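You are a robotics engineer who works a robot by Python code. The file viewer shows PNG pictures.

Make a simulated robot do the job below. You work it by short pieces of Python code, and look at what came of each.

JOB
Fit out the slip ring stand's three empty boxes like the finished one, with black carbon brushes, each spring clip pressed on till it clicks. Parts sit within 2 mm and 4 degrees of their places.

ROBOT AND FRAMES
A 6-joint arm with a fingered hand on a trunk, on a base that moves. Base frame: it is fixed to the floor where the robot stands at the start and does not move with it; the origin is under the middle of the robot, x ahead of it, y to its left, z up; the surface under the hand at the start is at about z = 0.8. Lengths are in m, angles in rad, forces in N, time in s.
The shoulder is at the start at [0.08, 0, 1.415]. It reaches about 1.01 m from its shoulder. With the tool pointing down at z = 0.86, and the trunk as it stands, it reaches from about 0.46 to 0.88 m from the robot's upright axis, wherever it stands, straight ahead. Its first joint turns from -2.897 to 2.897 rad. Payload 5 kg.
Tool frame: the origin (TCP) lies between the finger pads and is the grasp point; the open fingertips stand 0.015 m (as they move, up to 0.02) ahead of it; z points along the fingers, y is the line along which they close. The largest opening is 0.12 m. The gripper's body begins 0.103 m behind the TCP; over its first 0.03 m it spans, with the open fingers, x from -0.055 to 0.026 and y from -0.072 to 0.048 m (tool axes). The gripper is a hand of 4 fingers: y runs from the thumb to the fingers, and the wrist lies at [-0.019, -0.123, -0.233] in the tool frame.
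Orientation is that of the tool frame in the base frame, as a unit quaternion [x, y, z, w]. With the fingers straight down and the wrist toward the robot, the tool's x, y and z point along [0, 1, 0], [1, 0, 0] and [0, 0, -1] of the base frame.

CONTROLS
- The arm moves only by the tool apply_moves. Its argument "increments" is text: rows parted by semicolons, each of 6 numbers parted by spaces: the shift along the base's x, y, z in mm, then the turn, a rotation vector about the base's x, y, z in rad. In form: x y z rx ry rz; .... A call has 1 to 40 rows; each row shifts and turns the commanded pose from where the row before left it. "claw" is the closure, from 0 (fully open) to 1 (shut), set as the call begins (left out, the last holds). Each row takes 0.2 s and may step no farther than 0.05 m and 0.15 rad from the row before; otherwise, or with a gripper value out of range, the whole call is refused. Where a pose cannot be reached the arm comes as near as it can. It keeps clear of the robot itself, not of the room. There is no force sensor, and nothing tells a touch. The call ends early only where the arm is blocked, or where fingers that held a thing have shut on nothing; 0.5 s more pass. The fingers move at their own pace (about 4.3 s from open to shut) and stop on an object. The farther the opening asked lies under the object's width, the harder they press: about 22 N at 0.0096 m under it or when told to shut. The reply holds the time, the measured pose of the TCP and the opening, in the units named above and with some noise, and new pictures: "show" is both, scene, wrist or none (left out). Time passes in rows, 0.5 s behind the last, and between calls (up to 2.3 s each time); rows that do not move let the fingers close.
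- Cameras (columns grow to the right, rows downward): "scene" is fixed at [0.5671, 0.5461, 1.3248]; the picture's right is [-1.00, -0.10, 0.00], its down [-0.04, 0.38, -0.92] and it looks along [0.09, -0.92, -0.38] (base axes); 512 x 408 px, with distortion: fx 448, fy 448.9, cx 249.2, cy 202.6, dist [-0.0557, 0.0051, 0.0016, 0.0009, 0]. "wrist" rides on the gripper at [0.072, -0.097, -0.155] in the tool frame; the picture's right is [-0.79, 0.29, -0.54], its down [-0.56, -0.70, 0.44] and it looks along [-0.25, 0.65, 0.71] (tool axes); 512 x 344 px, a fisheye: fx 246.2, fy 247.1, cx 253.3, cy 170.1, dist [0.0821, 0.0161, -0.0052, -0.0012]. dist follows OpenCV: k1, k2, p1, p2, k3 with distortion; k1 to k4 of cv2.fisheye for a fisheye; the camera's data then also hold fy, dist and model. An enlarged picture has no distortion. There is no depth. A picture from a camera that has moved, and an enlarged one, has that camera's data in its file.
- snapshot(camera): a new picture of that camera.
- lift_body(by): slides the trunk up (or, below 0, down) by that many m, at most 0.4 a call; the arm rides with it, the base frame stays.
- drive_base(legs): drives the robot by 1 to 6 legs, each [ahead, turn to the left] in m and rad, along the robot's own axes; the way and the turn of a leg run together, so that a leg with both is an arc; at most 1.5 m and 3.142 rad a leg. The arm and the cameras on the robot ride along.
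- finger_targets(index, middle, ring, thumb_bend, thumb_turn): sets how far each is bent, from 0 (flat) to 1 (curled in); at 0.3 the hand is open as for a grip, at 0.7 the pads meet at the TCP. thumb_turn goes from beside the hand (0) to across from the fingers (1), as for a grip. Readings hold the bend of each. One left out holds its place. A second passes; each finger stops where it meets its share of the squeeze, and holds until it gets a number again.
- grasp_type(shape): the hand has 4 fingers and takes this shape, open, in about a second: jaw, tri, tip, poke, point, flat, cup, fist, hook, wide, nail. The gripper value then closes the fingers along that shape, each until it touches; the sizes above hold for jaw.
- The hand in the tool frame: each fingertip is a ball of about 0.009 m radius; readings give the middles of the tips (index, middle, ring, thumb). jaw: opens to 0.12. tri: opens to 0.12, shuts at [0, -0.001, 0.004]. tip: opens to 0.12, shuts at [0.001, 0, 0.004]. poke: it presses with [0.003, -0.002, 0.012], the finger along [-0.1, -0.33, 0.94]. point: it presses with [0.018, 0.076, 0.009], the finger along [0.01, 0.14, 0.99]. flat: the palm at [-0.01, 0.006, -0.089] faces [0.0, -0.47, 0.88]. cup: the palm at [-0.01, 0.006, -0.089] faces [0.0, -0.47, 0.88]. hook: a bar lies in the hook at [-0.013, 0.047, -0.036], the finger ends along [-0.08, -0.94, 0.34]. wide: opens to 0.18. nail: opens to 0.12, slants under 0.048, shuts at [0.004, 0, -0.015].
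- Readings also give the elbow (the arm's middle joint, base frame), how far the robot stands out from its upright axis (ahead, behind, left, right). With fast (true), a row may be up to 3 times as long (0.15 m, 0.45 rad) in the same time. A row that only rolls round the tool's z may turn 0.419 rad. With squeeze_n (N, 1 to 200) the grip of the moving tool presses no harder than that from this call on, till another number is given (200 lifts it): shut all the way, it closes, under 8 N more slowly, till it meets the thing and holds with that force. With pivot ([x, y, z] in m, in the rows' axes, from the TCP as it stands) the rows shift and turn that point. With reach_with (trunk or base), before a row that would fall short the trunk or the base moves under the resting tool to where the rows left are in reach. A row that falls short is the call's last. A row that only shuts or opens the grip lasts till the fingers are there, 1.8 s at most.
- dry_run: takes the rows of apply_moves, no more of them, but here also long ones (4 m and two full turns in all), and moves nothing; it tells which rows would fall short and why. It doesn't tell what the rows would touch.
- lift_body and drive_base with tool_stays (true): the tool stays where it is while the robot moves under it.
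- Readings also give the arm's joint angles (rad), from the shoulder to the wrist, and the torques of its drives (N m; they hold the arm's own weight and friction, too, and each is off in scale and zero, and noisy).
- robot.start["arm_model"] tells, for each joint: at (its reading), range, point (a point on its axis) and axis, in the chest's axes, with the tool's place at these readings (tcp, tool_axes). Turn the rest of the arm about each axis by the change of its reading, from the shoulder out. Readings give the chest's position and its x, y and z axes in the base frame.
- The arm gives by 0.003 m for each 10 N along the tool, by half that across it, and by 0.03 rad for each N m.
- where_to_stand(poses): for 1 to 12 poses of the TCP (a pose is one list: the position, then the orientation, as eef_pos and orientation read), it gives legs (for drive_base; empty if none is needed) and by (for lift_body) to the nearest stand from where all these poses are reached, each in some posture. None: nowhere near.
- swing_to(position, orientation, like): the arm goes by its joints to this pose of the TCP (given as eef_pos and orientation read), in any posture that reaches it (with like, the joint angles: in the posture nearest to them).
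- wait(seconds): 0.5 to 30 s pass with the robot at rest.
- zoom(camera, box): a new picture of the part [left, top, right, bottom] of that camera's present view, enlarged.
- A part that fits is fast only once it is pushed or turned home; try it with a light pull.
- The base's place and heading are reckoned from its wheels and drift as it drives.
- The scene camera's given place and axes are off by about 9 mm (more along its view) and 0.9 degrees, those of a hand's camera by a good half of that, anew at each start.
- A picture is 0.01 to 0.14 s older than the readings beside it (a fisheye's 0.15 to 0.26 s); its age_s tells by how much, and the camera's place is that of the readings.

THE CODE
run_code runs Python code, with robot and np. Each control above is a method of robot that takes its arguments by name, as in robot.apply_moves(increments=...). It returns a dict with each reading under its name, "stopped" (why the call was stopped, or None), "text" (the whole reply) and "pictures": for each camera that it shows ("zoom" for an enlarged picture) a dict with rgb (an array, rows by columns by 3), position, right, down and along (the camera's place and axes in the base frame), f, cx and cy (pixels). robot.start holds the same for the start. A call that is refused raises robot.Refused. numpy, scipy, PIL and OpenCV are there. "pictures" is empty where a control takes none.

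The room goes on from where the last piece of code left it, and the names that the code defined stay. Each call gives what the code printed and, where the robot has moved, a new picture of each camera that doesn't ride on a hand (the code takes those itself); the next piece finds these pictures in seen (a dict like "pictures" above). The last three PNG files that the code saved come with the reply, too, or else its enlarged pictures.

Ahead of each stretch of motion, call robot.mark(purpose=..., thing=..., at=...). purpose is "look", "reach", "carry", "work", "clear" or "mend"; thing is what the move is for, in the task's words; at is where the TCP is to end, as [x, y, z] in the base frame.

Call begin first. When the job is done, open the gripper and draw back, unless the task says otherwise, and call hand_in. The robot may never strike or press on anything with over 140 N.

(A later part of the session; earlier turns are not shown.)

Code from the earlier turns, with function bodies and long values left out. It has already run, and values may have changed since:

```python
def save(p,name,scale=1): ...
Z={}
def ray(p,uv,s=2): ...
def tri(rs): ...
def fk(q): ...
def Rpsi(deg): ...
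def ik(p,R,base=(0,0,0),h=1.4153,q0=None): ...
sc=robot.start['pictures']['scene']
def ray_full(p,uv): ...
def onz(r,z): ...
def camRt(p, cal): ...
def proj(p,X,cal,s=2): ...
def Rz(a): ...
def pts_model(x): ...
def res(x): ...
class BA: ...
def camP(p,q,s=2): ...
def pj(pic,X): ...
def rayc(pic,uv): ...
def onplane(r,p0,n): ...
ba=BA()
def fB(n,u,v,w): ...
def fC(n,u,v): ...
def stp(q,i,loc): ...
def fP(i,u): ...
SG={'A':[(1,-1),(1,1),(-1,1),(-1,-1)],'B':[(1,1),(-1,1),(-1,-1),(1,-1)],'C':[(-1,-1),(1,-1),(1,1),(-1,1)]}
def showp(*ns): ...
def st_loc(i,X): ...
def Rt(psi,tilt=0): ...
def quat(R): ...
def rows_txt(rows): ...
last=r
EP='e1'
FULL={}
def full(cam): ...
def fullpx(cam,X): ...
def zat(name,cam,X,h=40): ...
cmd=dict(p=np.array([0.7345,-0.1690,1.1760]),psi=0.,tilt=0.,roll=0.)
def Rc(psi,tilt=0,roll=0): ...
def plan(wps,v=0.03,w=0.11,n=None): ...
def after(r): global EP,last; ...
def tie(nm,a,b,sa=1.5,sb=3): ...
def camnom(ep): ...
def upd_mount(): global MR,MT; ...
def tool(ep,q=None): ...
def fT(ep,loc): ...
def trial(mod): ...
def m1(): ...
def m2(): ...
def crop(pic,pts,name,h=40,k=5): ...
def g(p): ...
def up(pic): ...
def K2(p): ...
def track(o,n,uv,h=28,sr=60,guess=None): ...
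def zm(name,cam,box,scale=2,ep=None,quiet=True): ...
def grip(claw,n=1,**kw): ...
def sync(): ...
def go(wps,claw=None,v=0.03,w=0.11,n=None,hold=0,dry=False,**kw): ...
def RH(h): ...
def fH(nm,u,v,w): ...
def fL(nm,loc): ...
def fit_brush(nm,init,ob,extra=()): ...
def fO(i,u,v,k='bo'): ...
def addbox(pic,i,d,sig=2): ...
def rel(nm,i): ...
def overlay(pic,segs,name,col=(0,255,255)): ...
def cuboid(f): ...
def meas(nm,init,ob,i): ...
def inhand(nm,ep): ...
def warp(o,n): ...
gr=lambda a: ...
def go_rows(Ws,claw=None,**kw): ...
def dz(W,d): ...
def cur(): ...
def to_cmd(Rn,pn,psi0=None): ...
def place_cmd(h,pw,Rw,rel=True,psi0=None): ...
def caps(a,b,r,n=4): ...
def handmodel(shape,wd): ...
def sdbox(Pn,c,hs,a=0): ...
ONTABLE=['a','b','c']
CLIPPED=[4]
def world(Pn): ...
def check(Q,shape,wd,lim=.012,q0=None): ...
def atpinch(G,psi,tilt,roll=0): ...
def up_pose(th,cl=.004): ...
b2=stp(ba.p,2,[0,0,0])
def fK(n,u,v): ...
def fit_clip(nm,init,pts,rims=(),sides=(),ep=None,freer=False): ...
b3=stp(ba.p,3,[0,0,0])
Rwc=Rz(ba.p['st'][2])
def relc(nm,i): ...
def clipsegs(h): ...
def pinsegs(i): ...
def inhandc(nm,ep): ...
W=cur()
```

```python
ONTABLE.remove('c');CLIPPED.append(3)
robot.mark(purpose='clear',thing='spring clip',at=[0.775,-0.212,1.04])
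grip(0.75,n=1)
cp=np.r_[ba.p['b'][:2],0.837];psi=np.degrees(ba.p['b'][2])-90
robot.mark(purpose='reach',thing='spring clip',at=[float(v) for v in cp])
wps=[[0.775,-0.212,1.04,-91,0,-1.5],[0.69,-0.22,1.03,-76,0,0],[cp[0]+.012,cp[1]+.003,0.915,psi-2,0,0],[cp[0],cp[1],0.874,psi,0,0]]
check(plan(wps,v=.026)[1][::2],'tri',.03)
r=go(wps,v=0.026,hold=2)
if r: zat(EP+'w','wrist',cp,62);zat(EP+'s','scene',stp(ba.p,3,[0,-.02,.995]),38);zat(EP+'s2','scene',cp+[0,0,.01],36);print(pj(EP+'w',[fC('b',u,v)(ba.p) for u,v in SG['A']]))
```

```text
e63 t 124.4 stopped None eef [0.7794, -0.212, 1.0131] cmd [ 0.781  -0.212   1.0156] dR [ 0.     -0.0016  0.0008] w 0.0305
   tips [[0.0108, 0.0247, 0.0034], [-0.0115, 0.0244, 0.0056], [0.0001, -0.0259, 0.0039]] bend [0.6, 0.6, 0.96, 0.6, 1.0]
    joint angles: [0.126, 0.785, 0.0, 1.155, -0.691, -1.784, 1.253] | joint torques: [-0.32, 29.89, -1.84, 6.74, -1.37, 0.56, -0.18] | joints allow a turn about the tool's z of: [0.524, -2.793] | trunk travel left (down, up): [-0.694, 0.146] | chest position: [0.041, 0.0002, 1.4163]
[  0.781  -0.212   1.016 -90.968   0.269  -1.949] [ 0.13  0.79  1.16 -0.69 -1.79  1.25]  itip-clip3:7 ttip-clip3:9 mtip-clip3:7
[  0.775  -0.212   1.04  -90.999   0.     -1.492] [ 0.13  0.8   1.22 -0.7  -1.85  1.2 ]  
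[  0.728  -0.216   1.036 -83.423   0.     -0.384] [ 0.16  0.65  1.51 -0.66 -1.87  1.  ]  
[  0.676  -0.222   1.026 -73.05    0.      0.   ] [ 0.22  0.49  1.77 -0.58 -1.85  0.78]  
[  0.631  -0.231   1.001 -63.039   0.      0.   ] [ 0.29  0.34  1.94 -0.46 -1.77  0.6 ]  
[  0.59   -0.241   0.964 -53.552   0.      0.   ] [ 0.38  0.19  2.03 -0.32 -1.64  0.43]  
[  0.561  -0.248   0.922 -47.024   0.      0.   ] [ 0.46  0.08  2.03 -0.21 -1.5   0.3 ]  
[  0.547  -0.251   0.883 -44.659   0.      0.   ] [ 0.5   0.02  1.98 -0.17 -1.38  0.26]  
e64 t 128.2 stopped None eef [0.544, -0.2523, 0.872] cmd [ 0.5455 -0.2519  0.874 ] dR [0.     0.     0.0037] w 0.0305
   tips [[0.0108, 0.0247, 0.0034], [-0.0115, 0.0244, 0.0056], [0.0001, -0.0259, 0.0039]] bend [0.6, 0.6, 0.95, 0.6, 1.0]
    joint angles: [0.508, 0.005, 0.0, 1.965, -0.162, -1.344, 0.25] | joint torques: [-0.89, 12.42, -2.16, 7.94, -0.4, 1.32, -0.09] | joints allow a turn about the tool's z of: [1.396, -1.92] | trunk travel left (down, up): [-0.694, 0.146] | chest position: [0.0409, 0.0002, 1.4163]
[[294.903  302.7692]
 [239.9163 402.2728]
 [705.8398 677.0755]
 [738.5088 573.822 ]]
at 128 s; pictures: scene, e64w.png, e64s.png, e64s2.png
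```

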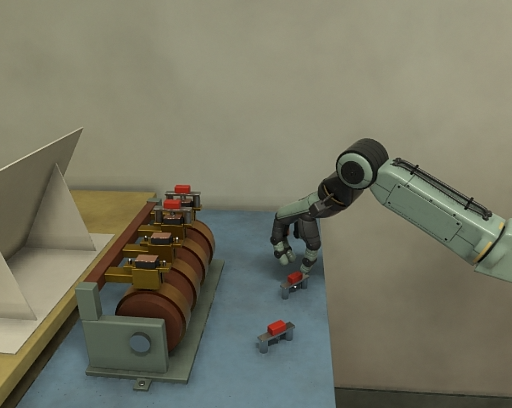

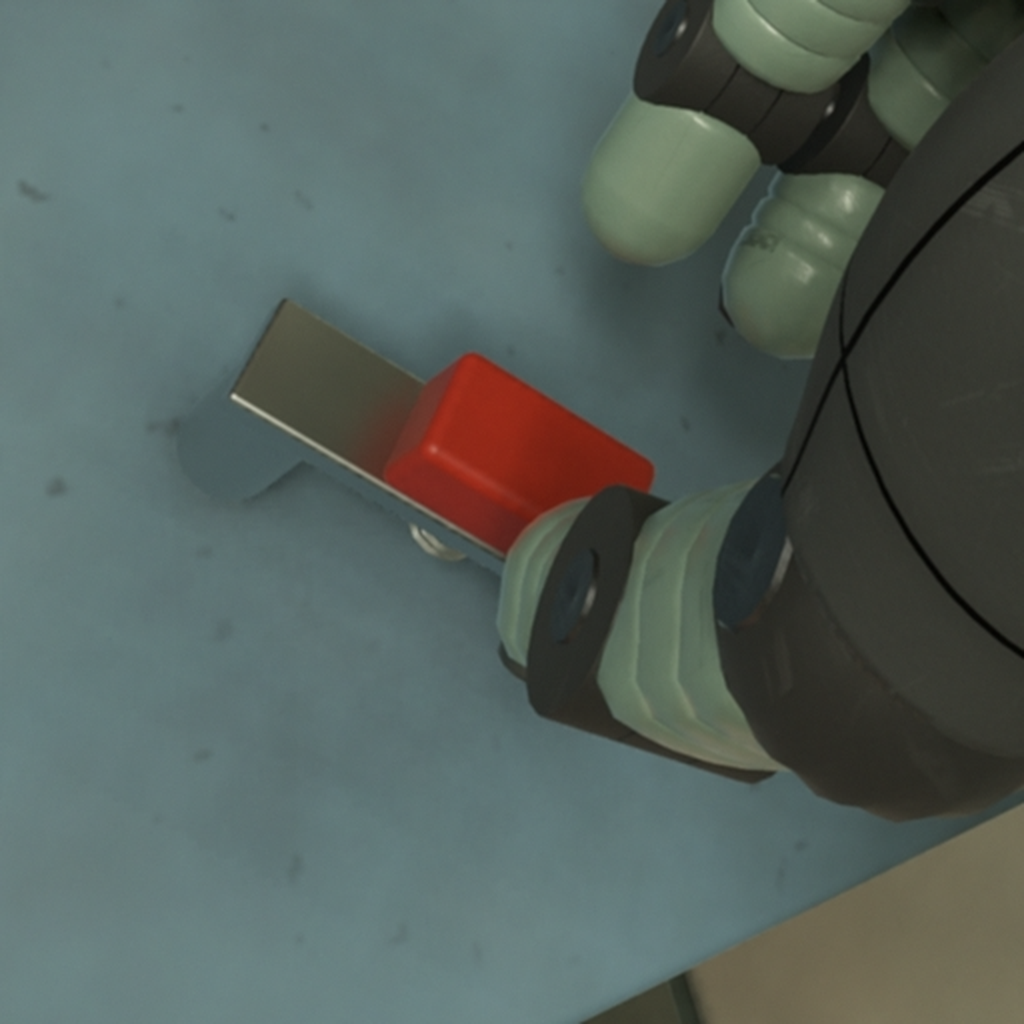

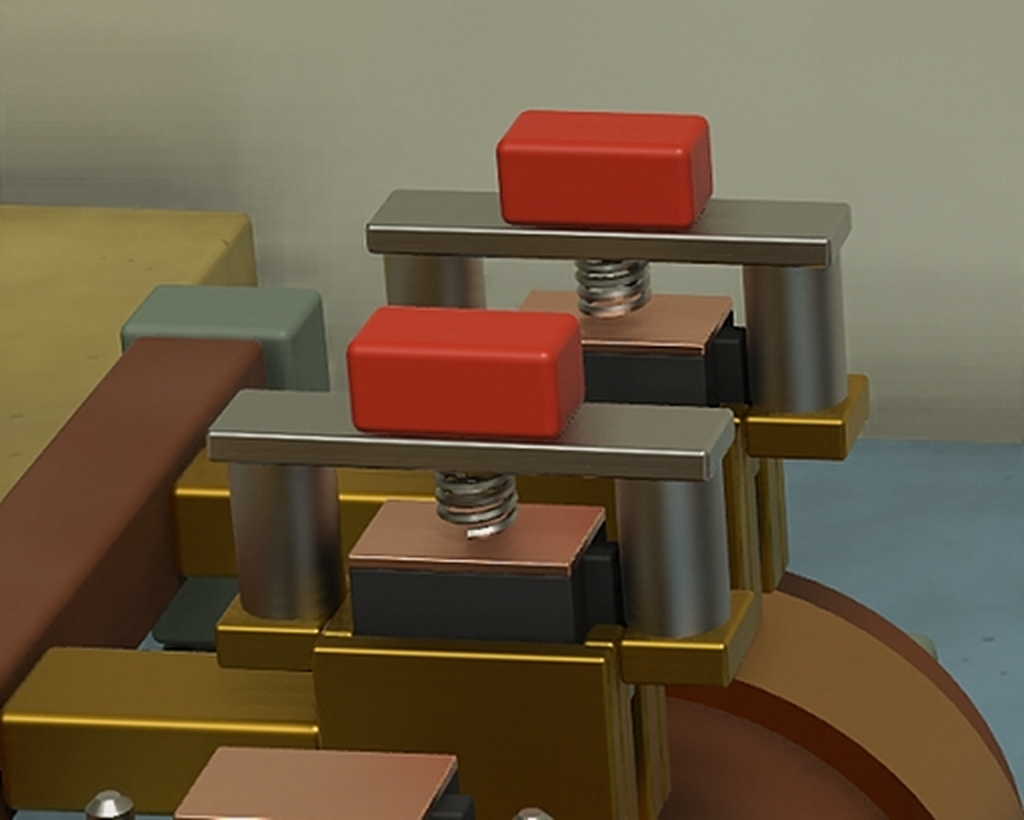

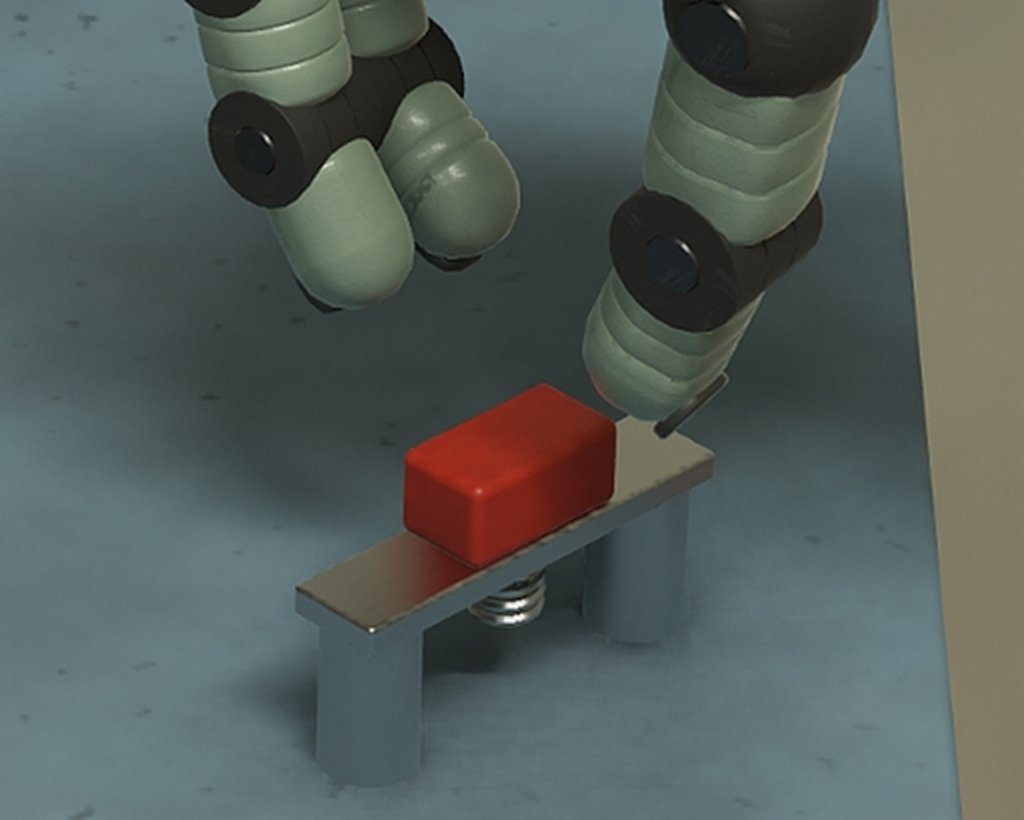

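```python
for s_,uv in [((1,-1),(285,297)),((1,1),(231,396))]: ba.add('e64w',uv,fC('b',*s_),1.5,'b')
for s_,uv in [((1,-1),(471,351)),((1,1),(428,449)),((-1,-1),(655,468))]: ba.add('e64w',uv,fK('b',*s_),3,'b')
for s_,uv in zip(SG['A'],[(296,587),(372,631),(714,454)]): ba.add('e64s2',uv,fC('b',*s_),1.5,'b')
for s_,uv in zip(SG['A'],[(406,453),(478,490),(616,422),(543,383)]): ba.add('e64s2',uv,fK('b',*s_),3,'b')
ft=last['fingertips']
for i,uv in [(0,(653,194)),(1,(794,286))]: ba.add('e64w',uv,fT('e64',ft[i]),7,'tip')
for i,uv in [(0,(355,250)),(1,(460,199))]: ba.add('e64s2',uv,fT('e64',ft[i]),5,'tip')
tie('tIP64',('e64s2',(670,264)),('e64w',(572,595)))
ba.solve(free=['b','e64','tIP64'],sel=lambda o:Z[o[0]]['ep']=='e64');showp('b','e64');R,t=tool(EP,ba.p);print(t)
def pick_clip(n):
    R,t=tool(EP,ba.p)
    G=np.r_[ba.p[n][:2],ba.p['zt'][0]+0.032]
    d=G-(t+R@[0.0002,-0.0008,0.0045]);dpsi=np.degrees(ba.p[n][2])-90-np.degrees(np.arctan2(R[1,1],R[0,1]));print(d,dpsi)
    assert np.abs(d[:2]).max()<.004
    r=go([np.r_[cmd['p']+d+[0,0,.018],cmd['psi']+dpsi,cmd['tilt']],np.r_[cmd['p']+d,cmd['psi']+dpsi,cmd['tilt']]],v=0.012)
    assert r
    grip(1.0,n=2,squeeze_n=14)
    R,t=tool(EP);zat(EP+'w','wrist',t+[0,0,-.008],62);zat(EP+'s','scene',t,36)
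pick_clip('b')
```

```text
rms 0.6766129908301014
  out e64s2 [355. 250.] tip [ -5.4631 -14.5004]
b [ 0.5456 -0.2517  0.7938] [0.0001 0.0002 0.0038]
e64 [-0.0004 -0.0004 -0.0001 -0.0011  0.0012 -0.0009] [0.0003 0.0003 0.0004 0.0013 0.0014 0.0015]
[ 0.5445 -0.2528  0.8724]
[ 0.0016  0.0004 -0.0353] -0.05236574874049893
e65 t 129.6 stopped None eef [0.5463, -0.2521, 0.8368] cmd [ 0.5471 -0.2515  0.8387] dR [0.     0.     0.0046] w 0.0305
   tips [[0.0108, 0.0247, 0.0034], [-0.0115, 0.0244, 0.0056], [0.0001, -0.0259, 0.0039]] bend [0.6, 0.6, 0.95, 0.6, 1.0]
    joint angles: [0.506, -0.012, 0.0, 1.876, -0.169, -1.241, 0.271] | joint torques: [0.18, 12.73, -1.68, 7.86, -0.22, 1.43, -0.12] | joints allow a turn about the tool's z of: [1.571, -2.269] | trunk travel left (down, up): [-0.694, 0.146] | chest position: [0.041, 0.0002, 1.4163]
e66 t 131.7 stopped None eef [0.5462, -0.2522, 0.8368] cmd [ 0.5471 -0.2515  0.8387] dR [0.     0.     0.0046] w 0.0112
   tips [[0.0113, 0.0152, 0.0051], [-0.0114, 0.0129, 0.0048], [-0.0001, -0.015, 0.0034]] bend [0.66, 0.67, 1.0, 0.66, 1.0]
    joint angles: [0.506, -0.012, 0.0, 1.876, -0.169, -1.241, 0.271] | joint torques: [-0.36, 12.95, -1.92, 7.75, -0.34, 1.36, -0.07] | joints allow a turn about the tool's z of: [1.571, -2.269] | trunk travel left (down, up): [-0.694, 0.146] | chest position: [0.0409, 0.0002, 1.4163]
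at 132 s; pictures: scene, e66w.png, e66s.png
```

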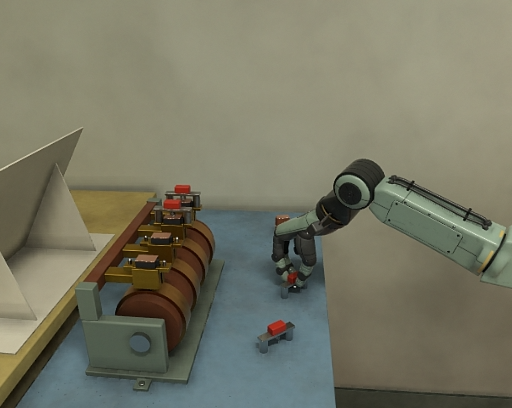

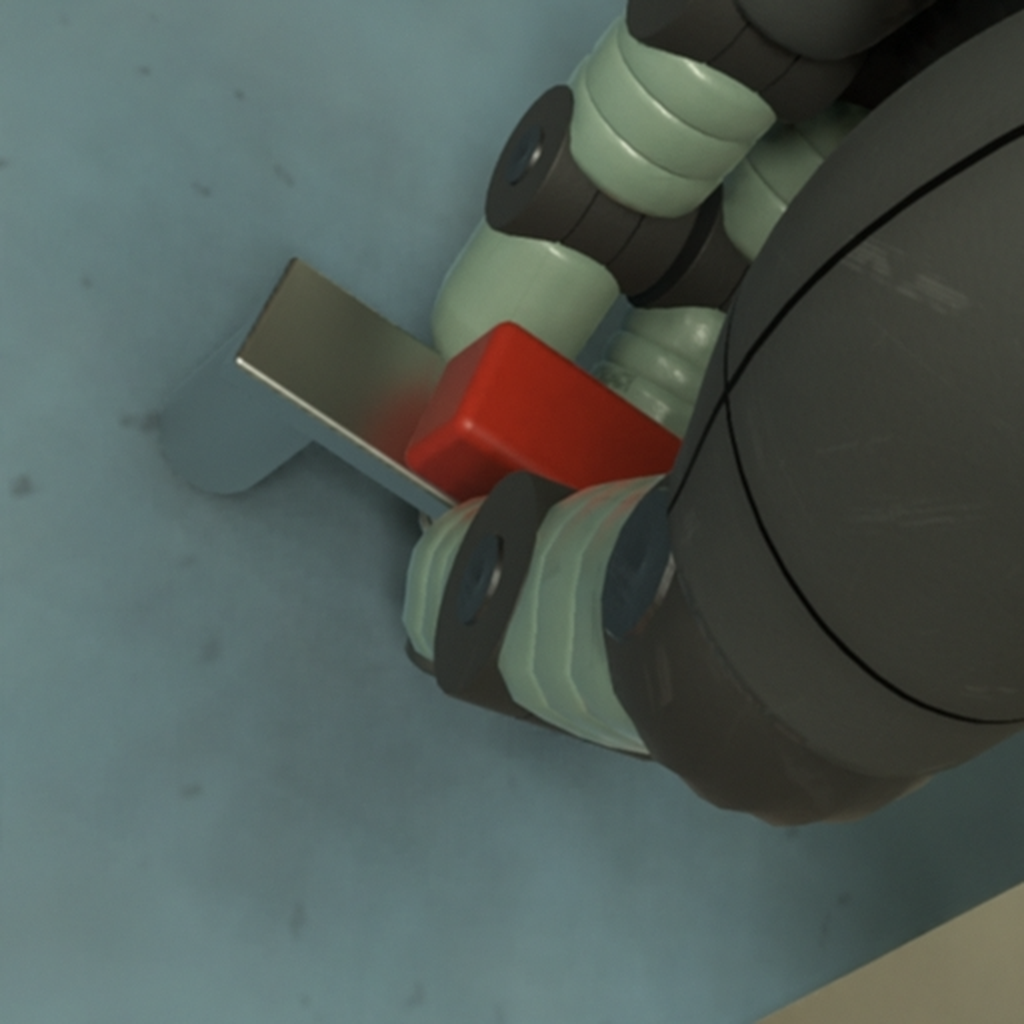

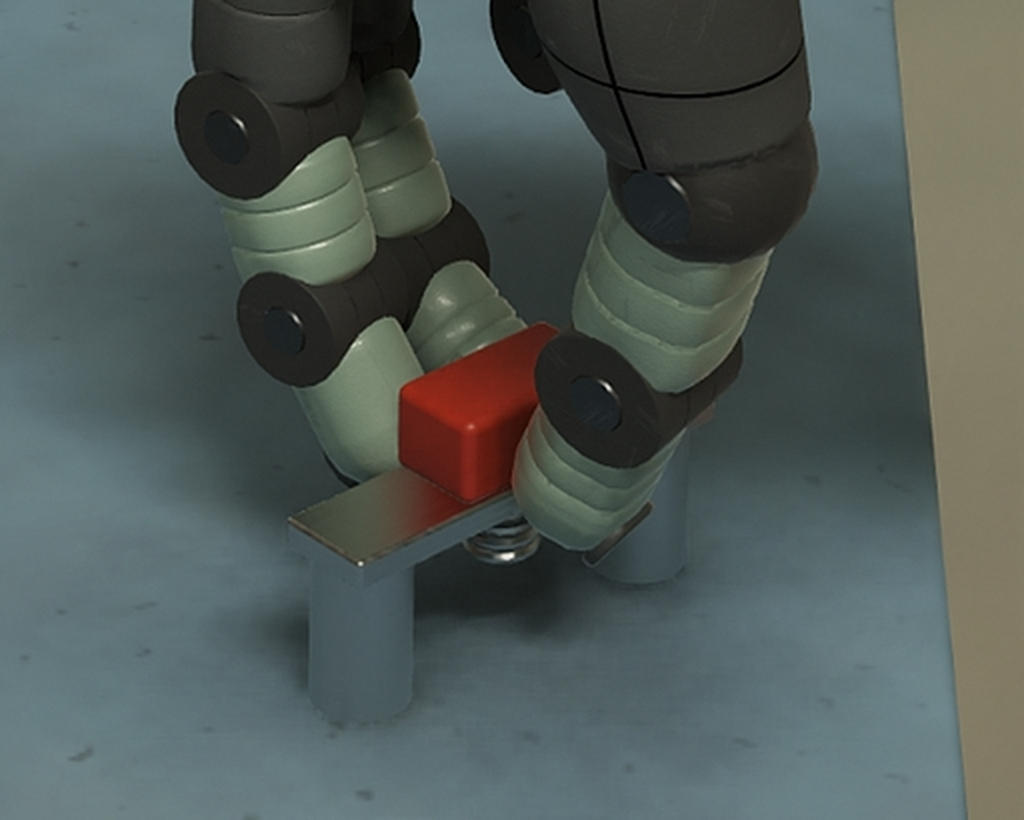

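```python
h=fit_clip('K66',[.5456,-.2517,.8006,0,0,.77],[('e66w',('p',1,-1),(294,256)),('e66w',('p',1,1),(237,360)),('e66w',('k',1,-1),(508,320)),('e66w',('k',1,1),(464,424)),
 ('e66s',('p',1,-1),(288,518)),('e66s',('p',1,1),(360,564)),('e66s',('k',1,-1),(401,388)),('e66s',('k',1,1),(469,426)),('e66s',('k',-1,-1),(542,321))],
 rims=[('e66w',1,(159,430)),('e66w',1,(180,476)),('e66w',1,(226,494)),('e66s',1,(361,724)),('e66s',-1,(636,583))],
 sides=[('e66w',1,(285,461)),('e66w',1,(210,357)),('e66s',1,(308,640)),('e66s',1,(413,640)),('e66s',-1,(688,500))])
def carry_clip(h,i,mid):
    b=stp(ba.p,i,[0,0,0])
    W=place_cmd(h,stp(ba.p,i,[0.0007,0.0005,0.9915]),Rwc,rel=False,psi0=-90);print(W)
    robot.mark(purpose='carry',thing='spring clip',at=[float(b[0]),float(b[1]),1.012])
    W0=cur()
    wps=[dz(W0,.008),dz(W0,.03)+[.002,.002,0,0,0,0]]+mid+[np.r_[W[:3]+[-.014,-.001,.008],W[3:]],W]
    rows,Q=plan(wps,v=.022)
    Ws=[dz(W0,.002),dz(W0,.005)]+list(Q[1:])+[W,W,W];Ws[2]=dz(W0,.011)
    check(Q[::2],'tri',.016)
    t=robot.dry_run(increments=rows_txt(rows))['text'];assert t.startswith('every row'),t
    go_rows(Ws)
    zat(EP+'w','wrist',b+[.008,0,.998],62);zat(EP+'s','scene',b+[0,0,1.0],40 if i==2 else 44)
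ONTABLE.remove('b')
carry_clip(h,2,[[0.60,-0.19,0.975,-62,0,0],[0.70,-0.14,1.034,-82,0,0]])
```

```text
K66 [ 0.546  -0.2532  0.7999] [ 1.0951 -0.313  43.6085] sd [0.1394 0.7336 0.5241] [0.3501 0.2195 0.2594] r 0.0076 rms 0.5785091665546348 max 2.101044932083686 21
[  0.7831  -0.1315   1.028  -89.3367  -0.3786  -1.137 ]
[  0.547  -0.252   0.839 -44.467   0.      0.   ] [ 0.5  -0.01  1.88 -0.17 -1.25  0.27]  
[  0.548  -0.251   0.86  -44.467   0.      0.   ] [ 0.5   0.    1.93 -0.17 -1.31  0.27]  
[  0.556  -0.241   0.898 -46.229   0.      0.   ] [ 0.46  0.04  2.01 -0.21 -1.43  0.31]  
[  0.571  -0.22    0.934 -52.145   0.      0.   ] [ 0.36  0.1   2.05 -0.32 -1.58  0.45]  
[  0.591  -0.198   0.965 -59.394   0.      0.   ] [ 0.25  0.18  2.05 -0.44 -1.72  0.6 ]  
[  0.615  -0.179   0.99  -65.856   0.      0.   ] [ 0.17  0.28  2.   -0.54 -1.83  0.71]  
[  0.647  -0.159   1.015 -72.88    0.      0.   ] [ 0.1   0.39  1.89 -0.63 -1.93  0.83]  
[  0.684  -0.144   1.031 -79.526   0.      0.   ] [ 0.05  0.52  1.74 -0.69 -1.98  0.96]  
[  0.722  -0.137   1.035 -85.196  -0.099  -0.297] [ 0.03  0.63  1.54 -0.72 -1.98  1.1 ]  
[  0.765  -0.133   1.036 -89.279  -0.374  -1.122] [ 0.01  0.75  1.31 -0.72 -1.94  1.24]  
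[  0.783  -0.131   1.028 -89.337  -0.379  -1.137] [ 0.01  0.79  1.2  -0.71 -1.89  1.28]  
e67 t 136.9 stopped None eef [0.7819, -0.1319, 1.0245] cmd [ 0.7831 -0.1315  1.028 ] dR [0.0039 0.0016 0.0065] w 0.0102
   tips [[0.011, 0.0155, 0.0042], [-0.0114, 0.0129, 0.0048], [-0.0003, -0.0153, 0.0042]] bend [0.66, 0.66, 1.0, 0.67, 1.0]
    joint angles: [0.009, 0.785, 0.0, 1.201, -0.703, -1.885, 1.283] | joint torques: [-0.55, 30.2, -1.57, 6.9, -1.53, 0.63, -0.1] | joints allow a turn about the tool's z of: [0.698, -3.142] | trunk travel left (down, up): [-0.694, 0.146] | chest position: [0.0411, 0.0002, 1.4163]
at 137 s; pictures: scene, e67w.png, e67s.png
```

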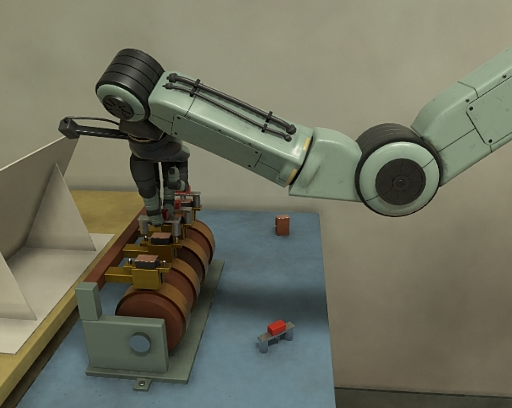

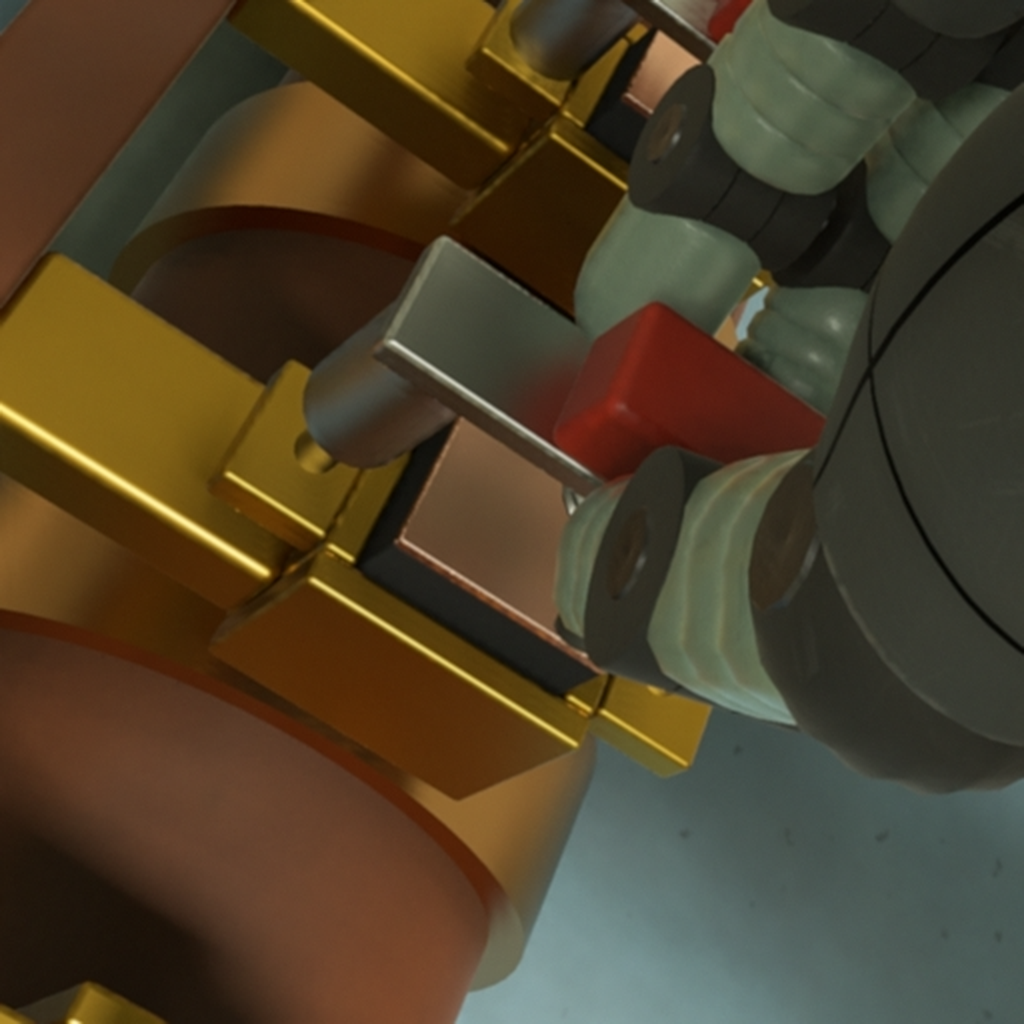

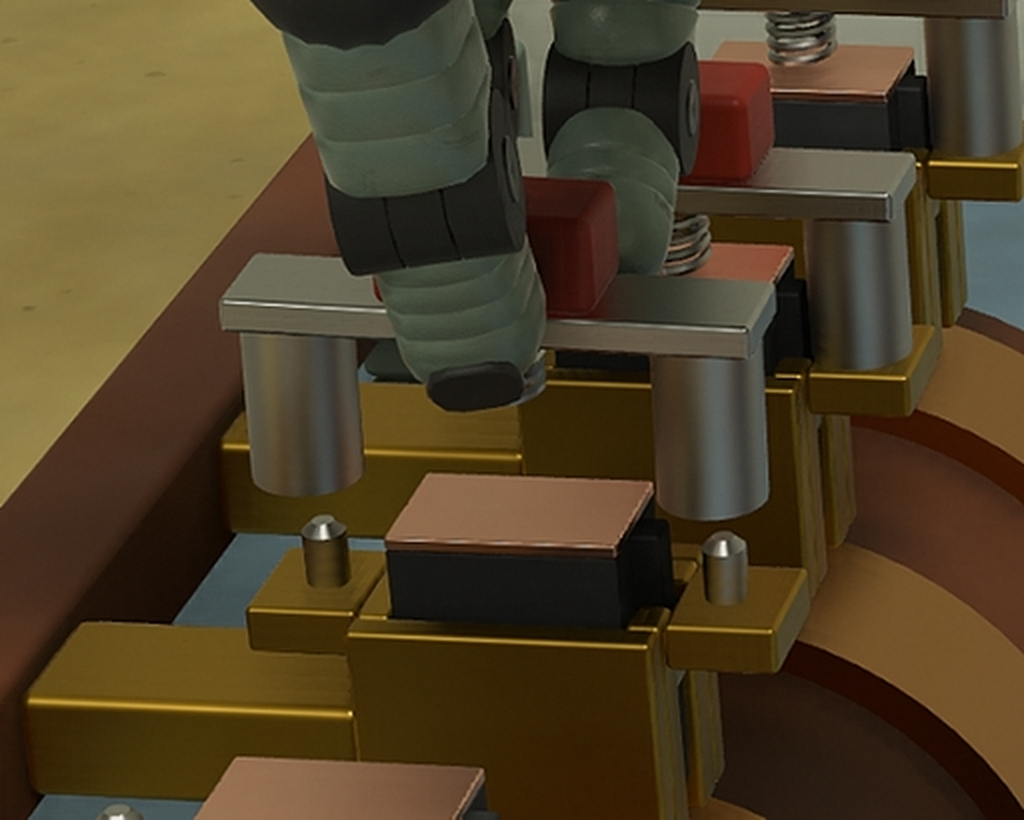

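```python
addbox('e67w',2,{('bo',1,1):(310,578),('bo',-1,1):(576,747),('bb',1,1):(208,651),('bb',-1,1):(457,801),('ear',1,1):(224,471),('ear',-1,1):(687,767)})
h=fit_clip('K67',np.r_[b2[:2],.988,0,0,-.02],[('e67w',('p',1,-1),(442,234)),('e67w',('p',1,1),(385,339)),('e67w',('k',1,-1),(656,300)),('e67w',('k',1,1),(614,405)),
 ('e67s',('p',1,-1),(256,253)),('e67s',('p',1,1),(220,299)),('e67s',('p',-1,1),(745,326)),('e67s',('p',-1,-1),(775,280)),('e67s',('k',-1,-1),(611,183)),('e67s',('k',-1,1),(585,219))],
 rims=[('e67w',1,(302,404)),('e67w',1,(324,449)),('e67w',1,(369,468)),('e67s',1,(306,496)),('e67s',-1,(712,521))],
 sides=[('e67w',1,(430,437)),('e67w',1,(352,335)),('e67s',1,(245,400)),('e67s',1,(360,400)),('e67s',-1,(654,430)),('e67s',-1,(767,430))]);relc('K67',2)
W=place_cmd(h,stp(ba.p,2,[0,-.0003,0.985]),Rwc);print(W,cur())
assert np.abs(W[:2]-cmd['p'][:2]).max()<.003
go_rows([dz(W,.001),W,dz(W,-.0015),dz(W,-.0035),dz(W,-.0055),dz(W,-.0055),dz(W,-.0055)])
zat(EP+'w','wrist',b2+[.008,0,.995],60);zat(EP+'s','scene',b2+[0,0,1.0],40)
```

```text
K67 [ 0.7831 -0.1325  0.9895] [ 0.4403 -1.4683 -0.1576] sd [0.1193 0.2672 0.1766] [0.3734 0.2011 0.3424] r 0.0076 rms 0.731890366797105 max 3.0148981031577615 24
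K67 rel box 2 [  0.9527   0.3354 989.5258] [ 0.4403 -1.4683  1.0813] legs [array([ 28.94,   0.86, 990.24]), array([-27.03,  -0.19, 988.81])]
[  0.783   -0.1318   1.0235 -90.389   -1.8536  -1.5558] [  0.7831  -0.1315   1.028  -89.3367  -0.3786  -1.137 ]
e68 t 138.5 stopped None eef [0.7825, -0.1315, 1.0145] cmd [ 0.783  -0.1318  1.018 ] dR [ 0.0031 -0.0024  0.0012] w 0.0102
   tips [[0.011, 0.0155, 0.0042], [-0.0114, 0.0129, 0.0048], [-0.0003, -0.0153, 0.0042]] bend [0.67, 0.66, 1.0, 0.67, 1.0]
    joint angles: [0.005, 0.801, 0.0, 1.136, -0.709, -1.88, 1.318] | joint torques: [-0.5, 30.9, -1.83, 6.39, -1.45, 0.39, -0.07] | joints allow a turn about the tool's z of: [0.524, -3.142] | trunk travel left (down, up): [-0.694, 0.146] | chest position: [0.0411, 0.0003, 1.4163]
at 139 s; pictures: scene, e68w.png, e68s.png
```

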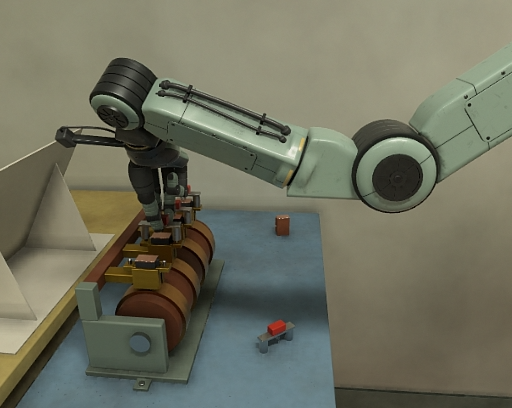

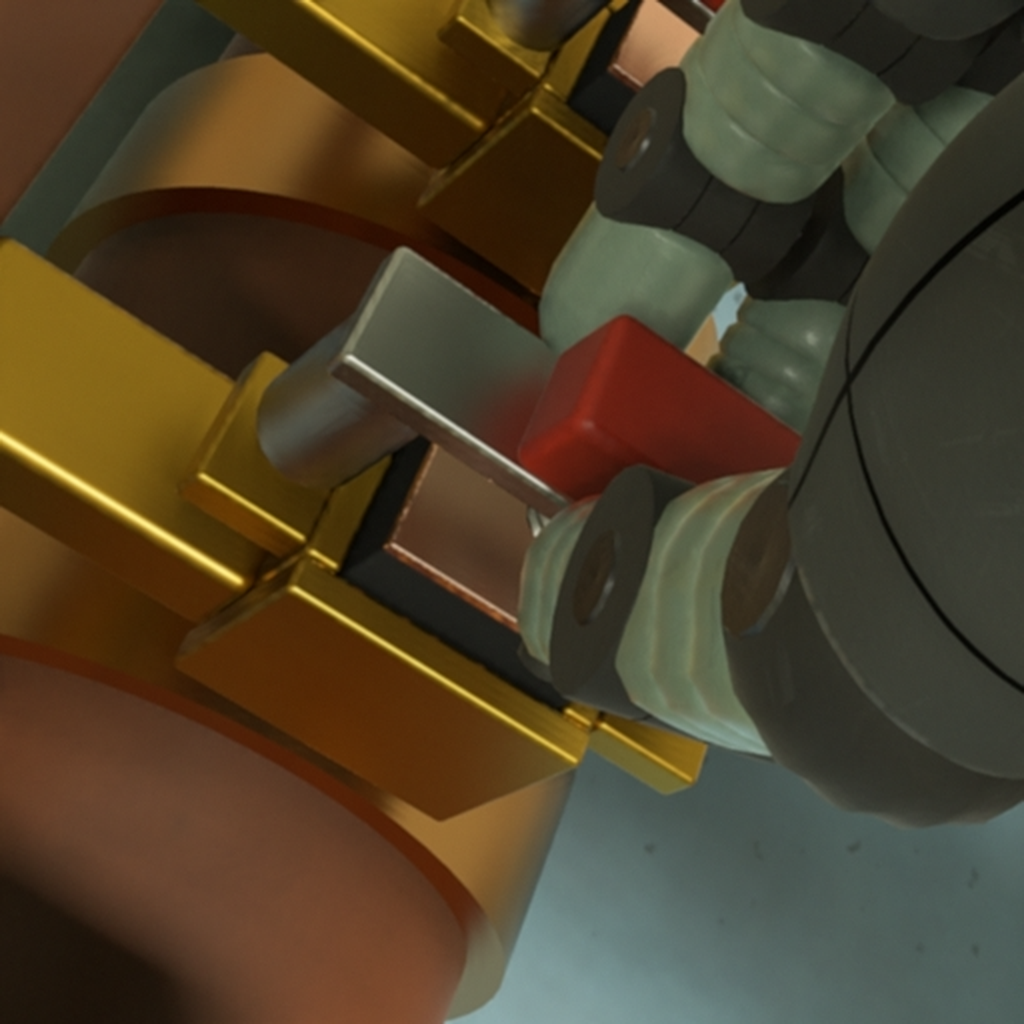

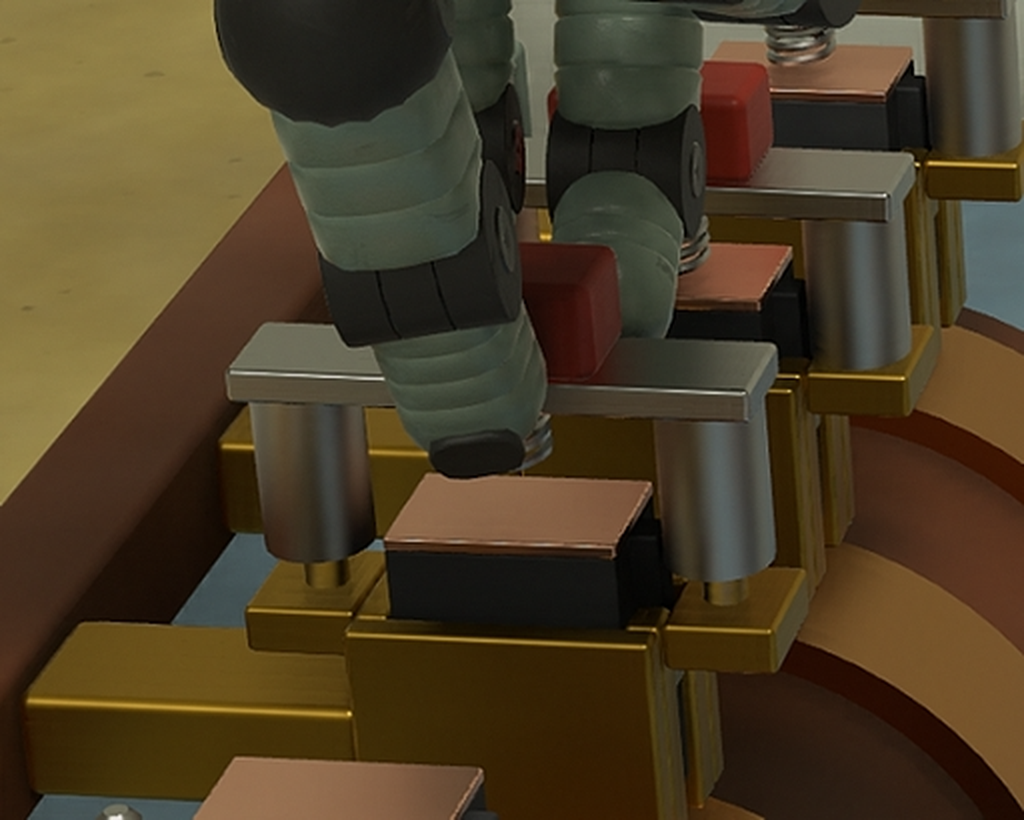

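```python
addbox('e68w',2,{('bo',1,1):(292,587),('bo',-1,1):(577,763),('bb',1,1):(173,665),('bb',-1,1):(440,822),('ear',1,1):(197,473),('ear',-1,1):(694,783)})
h=fit_clip('K68',np.r_[b2[:2],.98,0,0,-.02],[('e68w',('p',1,-1),(402,245)),('e68w',('p',1,1),(343,355)),('e68w',('k',1,-1),(624,313)),('e68w',('k',1,1),(583,423)),
 ('e68s',('p',1,-1),(264,322)),('e68s',('p',1,1),(226,368)),('e68s',('p',-1,1),(745,389)),('e68s',('p',-1,-1),(777,344)),('e68s',('k',-1,-1),(613,248)),('e68s',('k',-1,1),(587,284))],
 rims=[('e68w',1,(257,422)),('e68w',1,(279,469)),('e68w',1,(326,489)),('e68s',1,(319,563)),('e68s',-1,(720,582))],
 sides=[('e68w',1,(390,454)),('e68w',1,(308,352)),('e68s',1,(258,470)),('e68s',1,(370,470)),('e68s',-1,(770,490))]);relc('K68',2)
robot.mark(purpose='work',thing='spring clip',at=[float(b2[0]),float(b2[1]),1.008])
W=cur();W[:2]+=0.7*(b2[:2]+[0,-.0003]-h[:2]);gap=h[2]-.9735;Zs=W[2]-gap
go_rows([dz(W,-d) for d in (.002,.004,gap+.0005,gap+.003,gap+.006,gap+.009,gap+.009)],claw=1.0,squeeze_n=20)
zat(EP+'w','wrist',b2+[.008,0,.99],60);zat(EP+'s','scene',b2+[0,0,1.0],40)
```

```text
K68 [ 0.7826 -0.133   0.9796] [-0.0509 -0.1809 -1.6264] sd [0.1238 0.2611 0.1764] [0.3731 0.2054 0.3395] r 0.0076 rms 0.9098987984290513 max 2.556518153443723 23
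K68 rel box 2 [  0.527   -0.1757 979.6395] [-0.0509 -0.1809 -0.3874] legs [array([ 28.53,  -0.37, 979.73]), array([-27.47,   0.01, 979.55])]
e69 t 140.0 stopped None eef [0.7813, -0.1324, 1.0092] cmd [ 0.7824 -0.1318  1.0029] dR [ 0.001  -0.0104  0.0014] w 0.0088
   tips [[0.0114, 0.014, 0.0051], [-0.0114, 0.0129, 0.0048], [-0.0003, -0.0153, 0.0042]] bend [0.67, 0.67, 1.0, 0.67, 1.0]
    joint angles: [0.005, 0.794, 0.0, 1.127, -0.707, -1.862, 1.333] | joint torques: [-1.48, 20.07, -2.18, 2.33, 0.31, -0.52, -0.39] | joints allow a turn about the tool's z of: [0.524, -2.967] | trunk travel left (down, up): [-0.694, 0.146] | chest position: [0.0387, -0.0002, 1.4164]
at 140 s; pictures: scene, e69w.png, e69s.png
```

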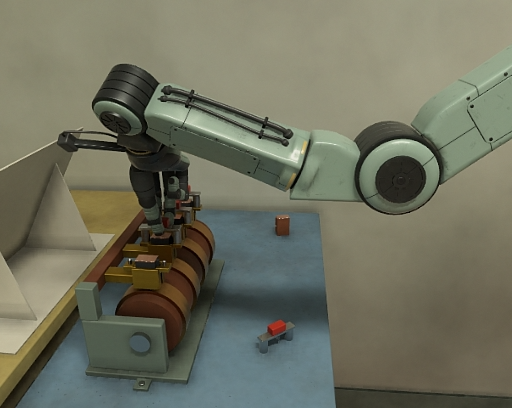

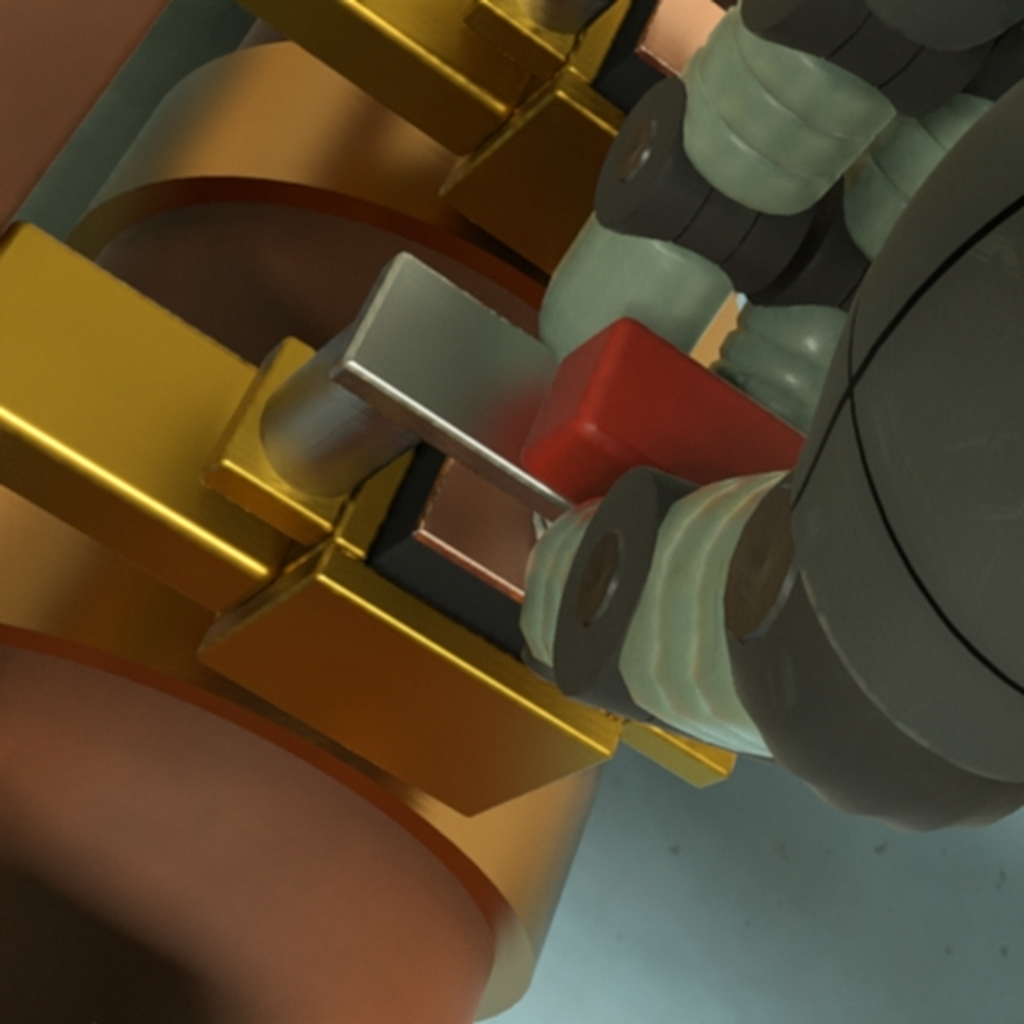

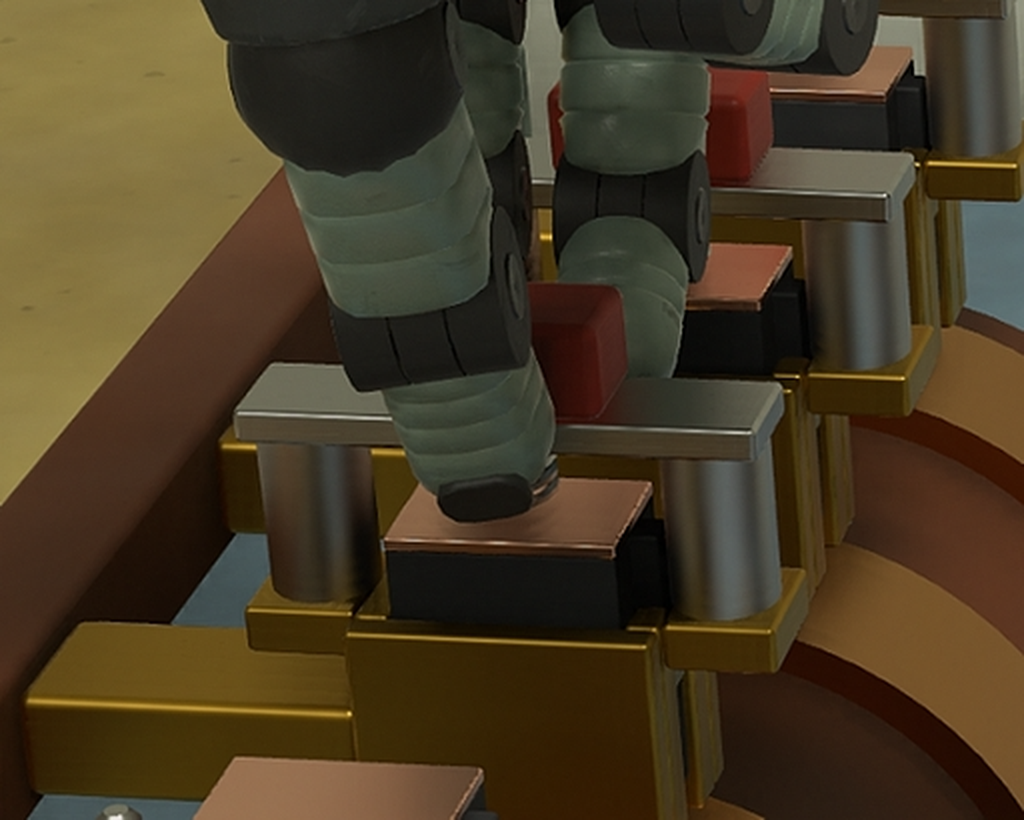

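```python
W=cur()
go_rows([dz(W,d) for d in (.005,.009,.0115,.0135,.0135)])
zat(EP+'s','scene',b2+[0,0,1.0],40)
for uv in [(244,415),(744,434)]: print(track('e69s',EP+'s',uv,h=14,sr=30)[0]-uv)
```

```text
e70 t 141.1 stopped None eef [0.7826, -0.1323, 1.01] cmd [ 0.7824 -0.1318  1.0164] dR [ 0.0051 -0.0004  0.0012] w 0.0084
   tips [[0.0114, 0.014, 0.0051], [-0.0114, 0.0129, 0.0048], [-0.0003, -0.0153, 0.0042]] bend [0.66, 0.66, 1.0, 0.67, 1.0]
    joint angles: [0.005, 0.796, 0.0, 1.133, -0.709, -1.876, 1.323] | joint torques: [-0.97, 35.91, -2.09, 8.95, -2.02, 0.8, -0.01] | joints allow a turn about the tool's z of: [0.524, -3.142] | trunk travel left (down, up): [-0.694, 0.146] | chest position: [0.0413, -0.0009, 1.4152]
[-0.014   0.0143]
[-0.0286 -0.0617]
at 141 s; pictures: scene, e70s.png
```

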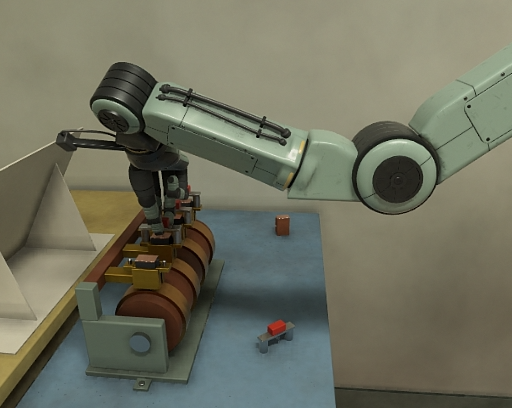

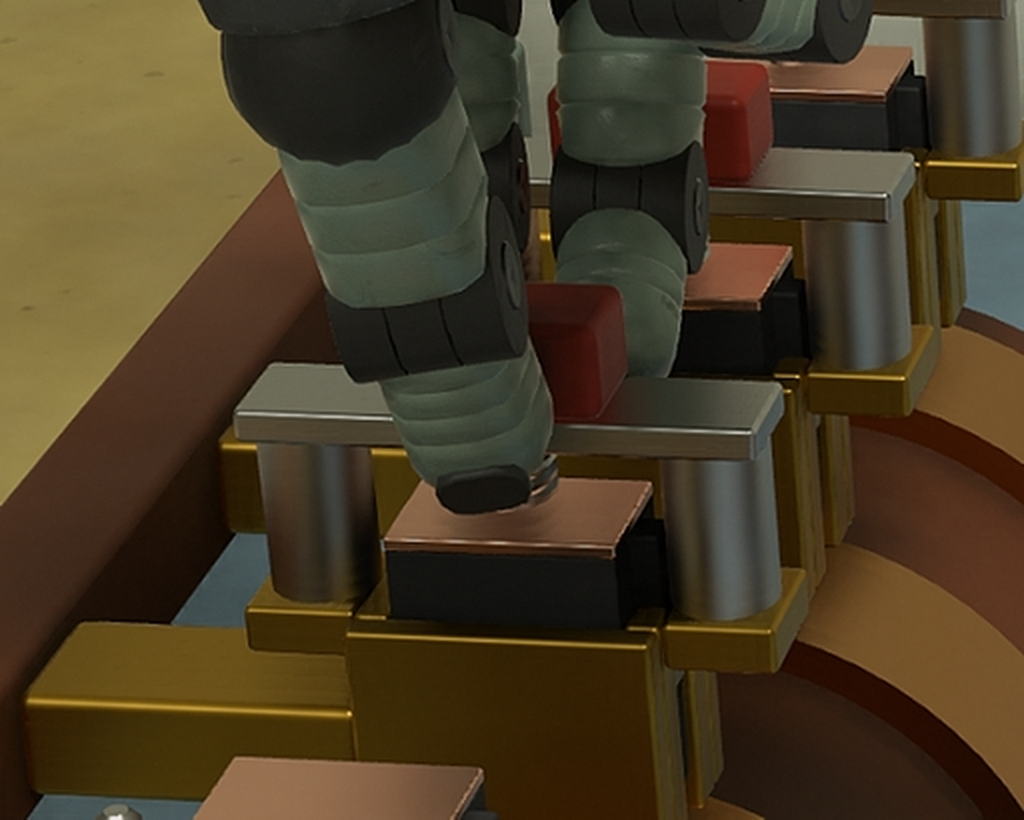

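```python
print('easel corner',tri([ray_full(sc,(83,127)),ray_full(robot.start['pictures']['wrist'],(305,105))]), 'other',tri([ray_full(robot.start['pictures']['wrist'],(197,22)),ray_full(FULL[('wrist','e1')],(187,27))]))
CLIPPED.append(2)
robot.mark(purpose='clear',thing='spring clip',at=[0.777,-0.132,1.04])
grip(0.75,n=1)
cp=np.r_[ba.p['a'][:2],0.837];psi=np.degrees(ba.p['a'][2])-90
robot.mark(purpose='reach',thing='spring clip',at=[float(v) for v in cp])
wps=[[0.777,-0.131,1.04,-90,-1,-1.5],[0.695,-0.118,1.025,-76,2,0],[cp[0]+.012,cp[1]-.003,0.915,psi-2,3,0],[cp[0]+.001,cp[1]+.0005,0.874,psi,3,0]]
check(plan(wps,v=.026)[1][::2],'tri',.03)
r=go(wps,v=0.026,hold=2)
if r: zat(EP+'w','wrist',cp,62);zat(EP+'s','scene',stp(ba.p,2,[0,-.02,.995]),42);zat(EP+'s2','scene',cp+[0,0,.01],40);print(pj(EP+'w',[fC('a',u,v)(ba.p) for u,v in SG['A']]))
```

```text
easel corner (array([ 0.9356, -0.1996,  1.151 ]), [np.float64(0.0021147136020007343), np.float64(0.002114713602000858)]) other (array([1.0605, 0.0451, 1.0858]), [np.float64(0.0006316010129710824), np.float64(0.0006316010129712518)])
e71 t 142.6 stopped None eef [0.7817, -0.1318, 1.0138] cmd [ 0.7824 -0.1318  1.0164] dR [ 0.0031 -0.0004  0.0012] w 0.0311
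   tips [[0.0114, 0.0241, 0.0048], [-0.0106, 0.0256, 0.0042], [0.0007, -0.0246, 0.0027]] bend [0.6, 0.6, 0.96, 0.6, 1.0]
    joint angles: [0.005, 0.798, 0.0, 1.14, -0.709, -1.88, 1.318] | joint torques: [-0.16, 29.72, -2.24, 6.22, -1.5, 0.33, -0.09] | joints allow a turn about the tool's z of: [0.524, -3.142] | trunk travel left (down, up): [-0.694, 0.146] | chest position: [0.0413, 0.0004, 1.4146]
[  0.782  -0.132   1.016 -90.389  -1.854  -1.556] [ 0.    0.8   1.14 -0.71 -1.88  1.31]  itip-clip2:6 ttip-clip2:9 mtip-clip2:7
[  0.777  -0.131   1.04  -89.965  -0.958  -1.495] [ 0.    0.79  1.23 -0.73 -1.93  1.26]  
[  0.729  -0.124   1.033 -82.354   1.143  -0.464] [ 0.01  0.61  1.56 -0.7  -1.95  1.1 ]  
[  0.68   -0.115   1.018 -72.89    2.209   0.   ] [ 0.01  0.44  1.82 -0.64 -1.92  0.94]  
[  0.639  -0.105   0.987 -63.752   2.673   0.   ] [ 0.02  0.28  1.98 -0.57 -1.84  0.84]  
[  0.606  -0.095   0.944 -55.802   2.945   0.   ] [ 0.03  0.12  2.05 -0.49 -1.71  0.78]  
[  0.585  -0.089   0.899 -51.48    3.      0.   ] [ 0.03  0.01  2.04 -0.45 -1.57  0.77]  
[  0.58   -0.087   0.874 -50.492   3.      0.   ] [ 0.03 -0.02  2.   -0.44 -1.49  0.79]  
e72 t 146.1 stopped None eef [0.5797, -0.0871, 0.8715] cmd [ 0.5797 -0.0867  0.874 ] dR [ 0.0012 -0.0025  0.0001] w 0.0312
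   tips [[0.0114, 0.0241, 0.0048], [-0.0106, 0.0256, 0.0042], [0.0007, -0.0246, 0.0027]] bend [0.6, 0.6, 0.95, 0.6, 1.0]
    joint angles: [0.035, -0.028, 0.0, 1.995, -0.438, -1.48, 0.794] | joint torques: [-0.16, 11.95, -2.05, 7.48, -1.04, 1.07, -0.17] | joints allow a turn about the tool's z of: [0.873, -2.269] | trunk travel left (down, up): [-0.694, 0.146] | chest position: [0.0411, 0.0005, 1.4146]
[[289.3661 309.2274]
 [235.7833 409.6059]
 [713.9654 673.6611]
 [745.2295 568.9627]]
at 146 s; pictures: scene, e72w.png, e72s.png, e72s2.png
```

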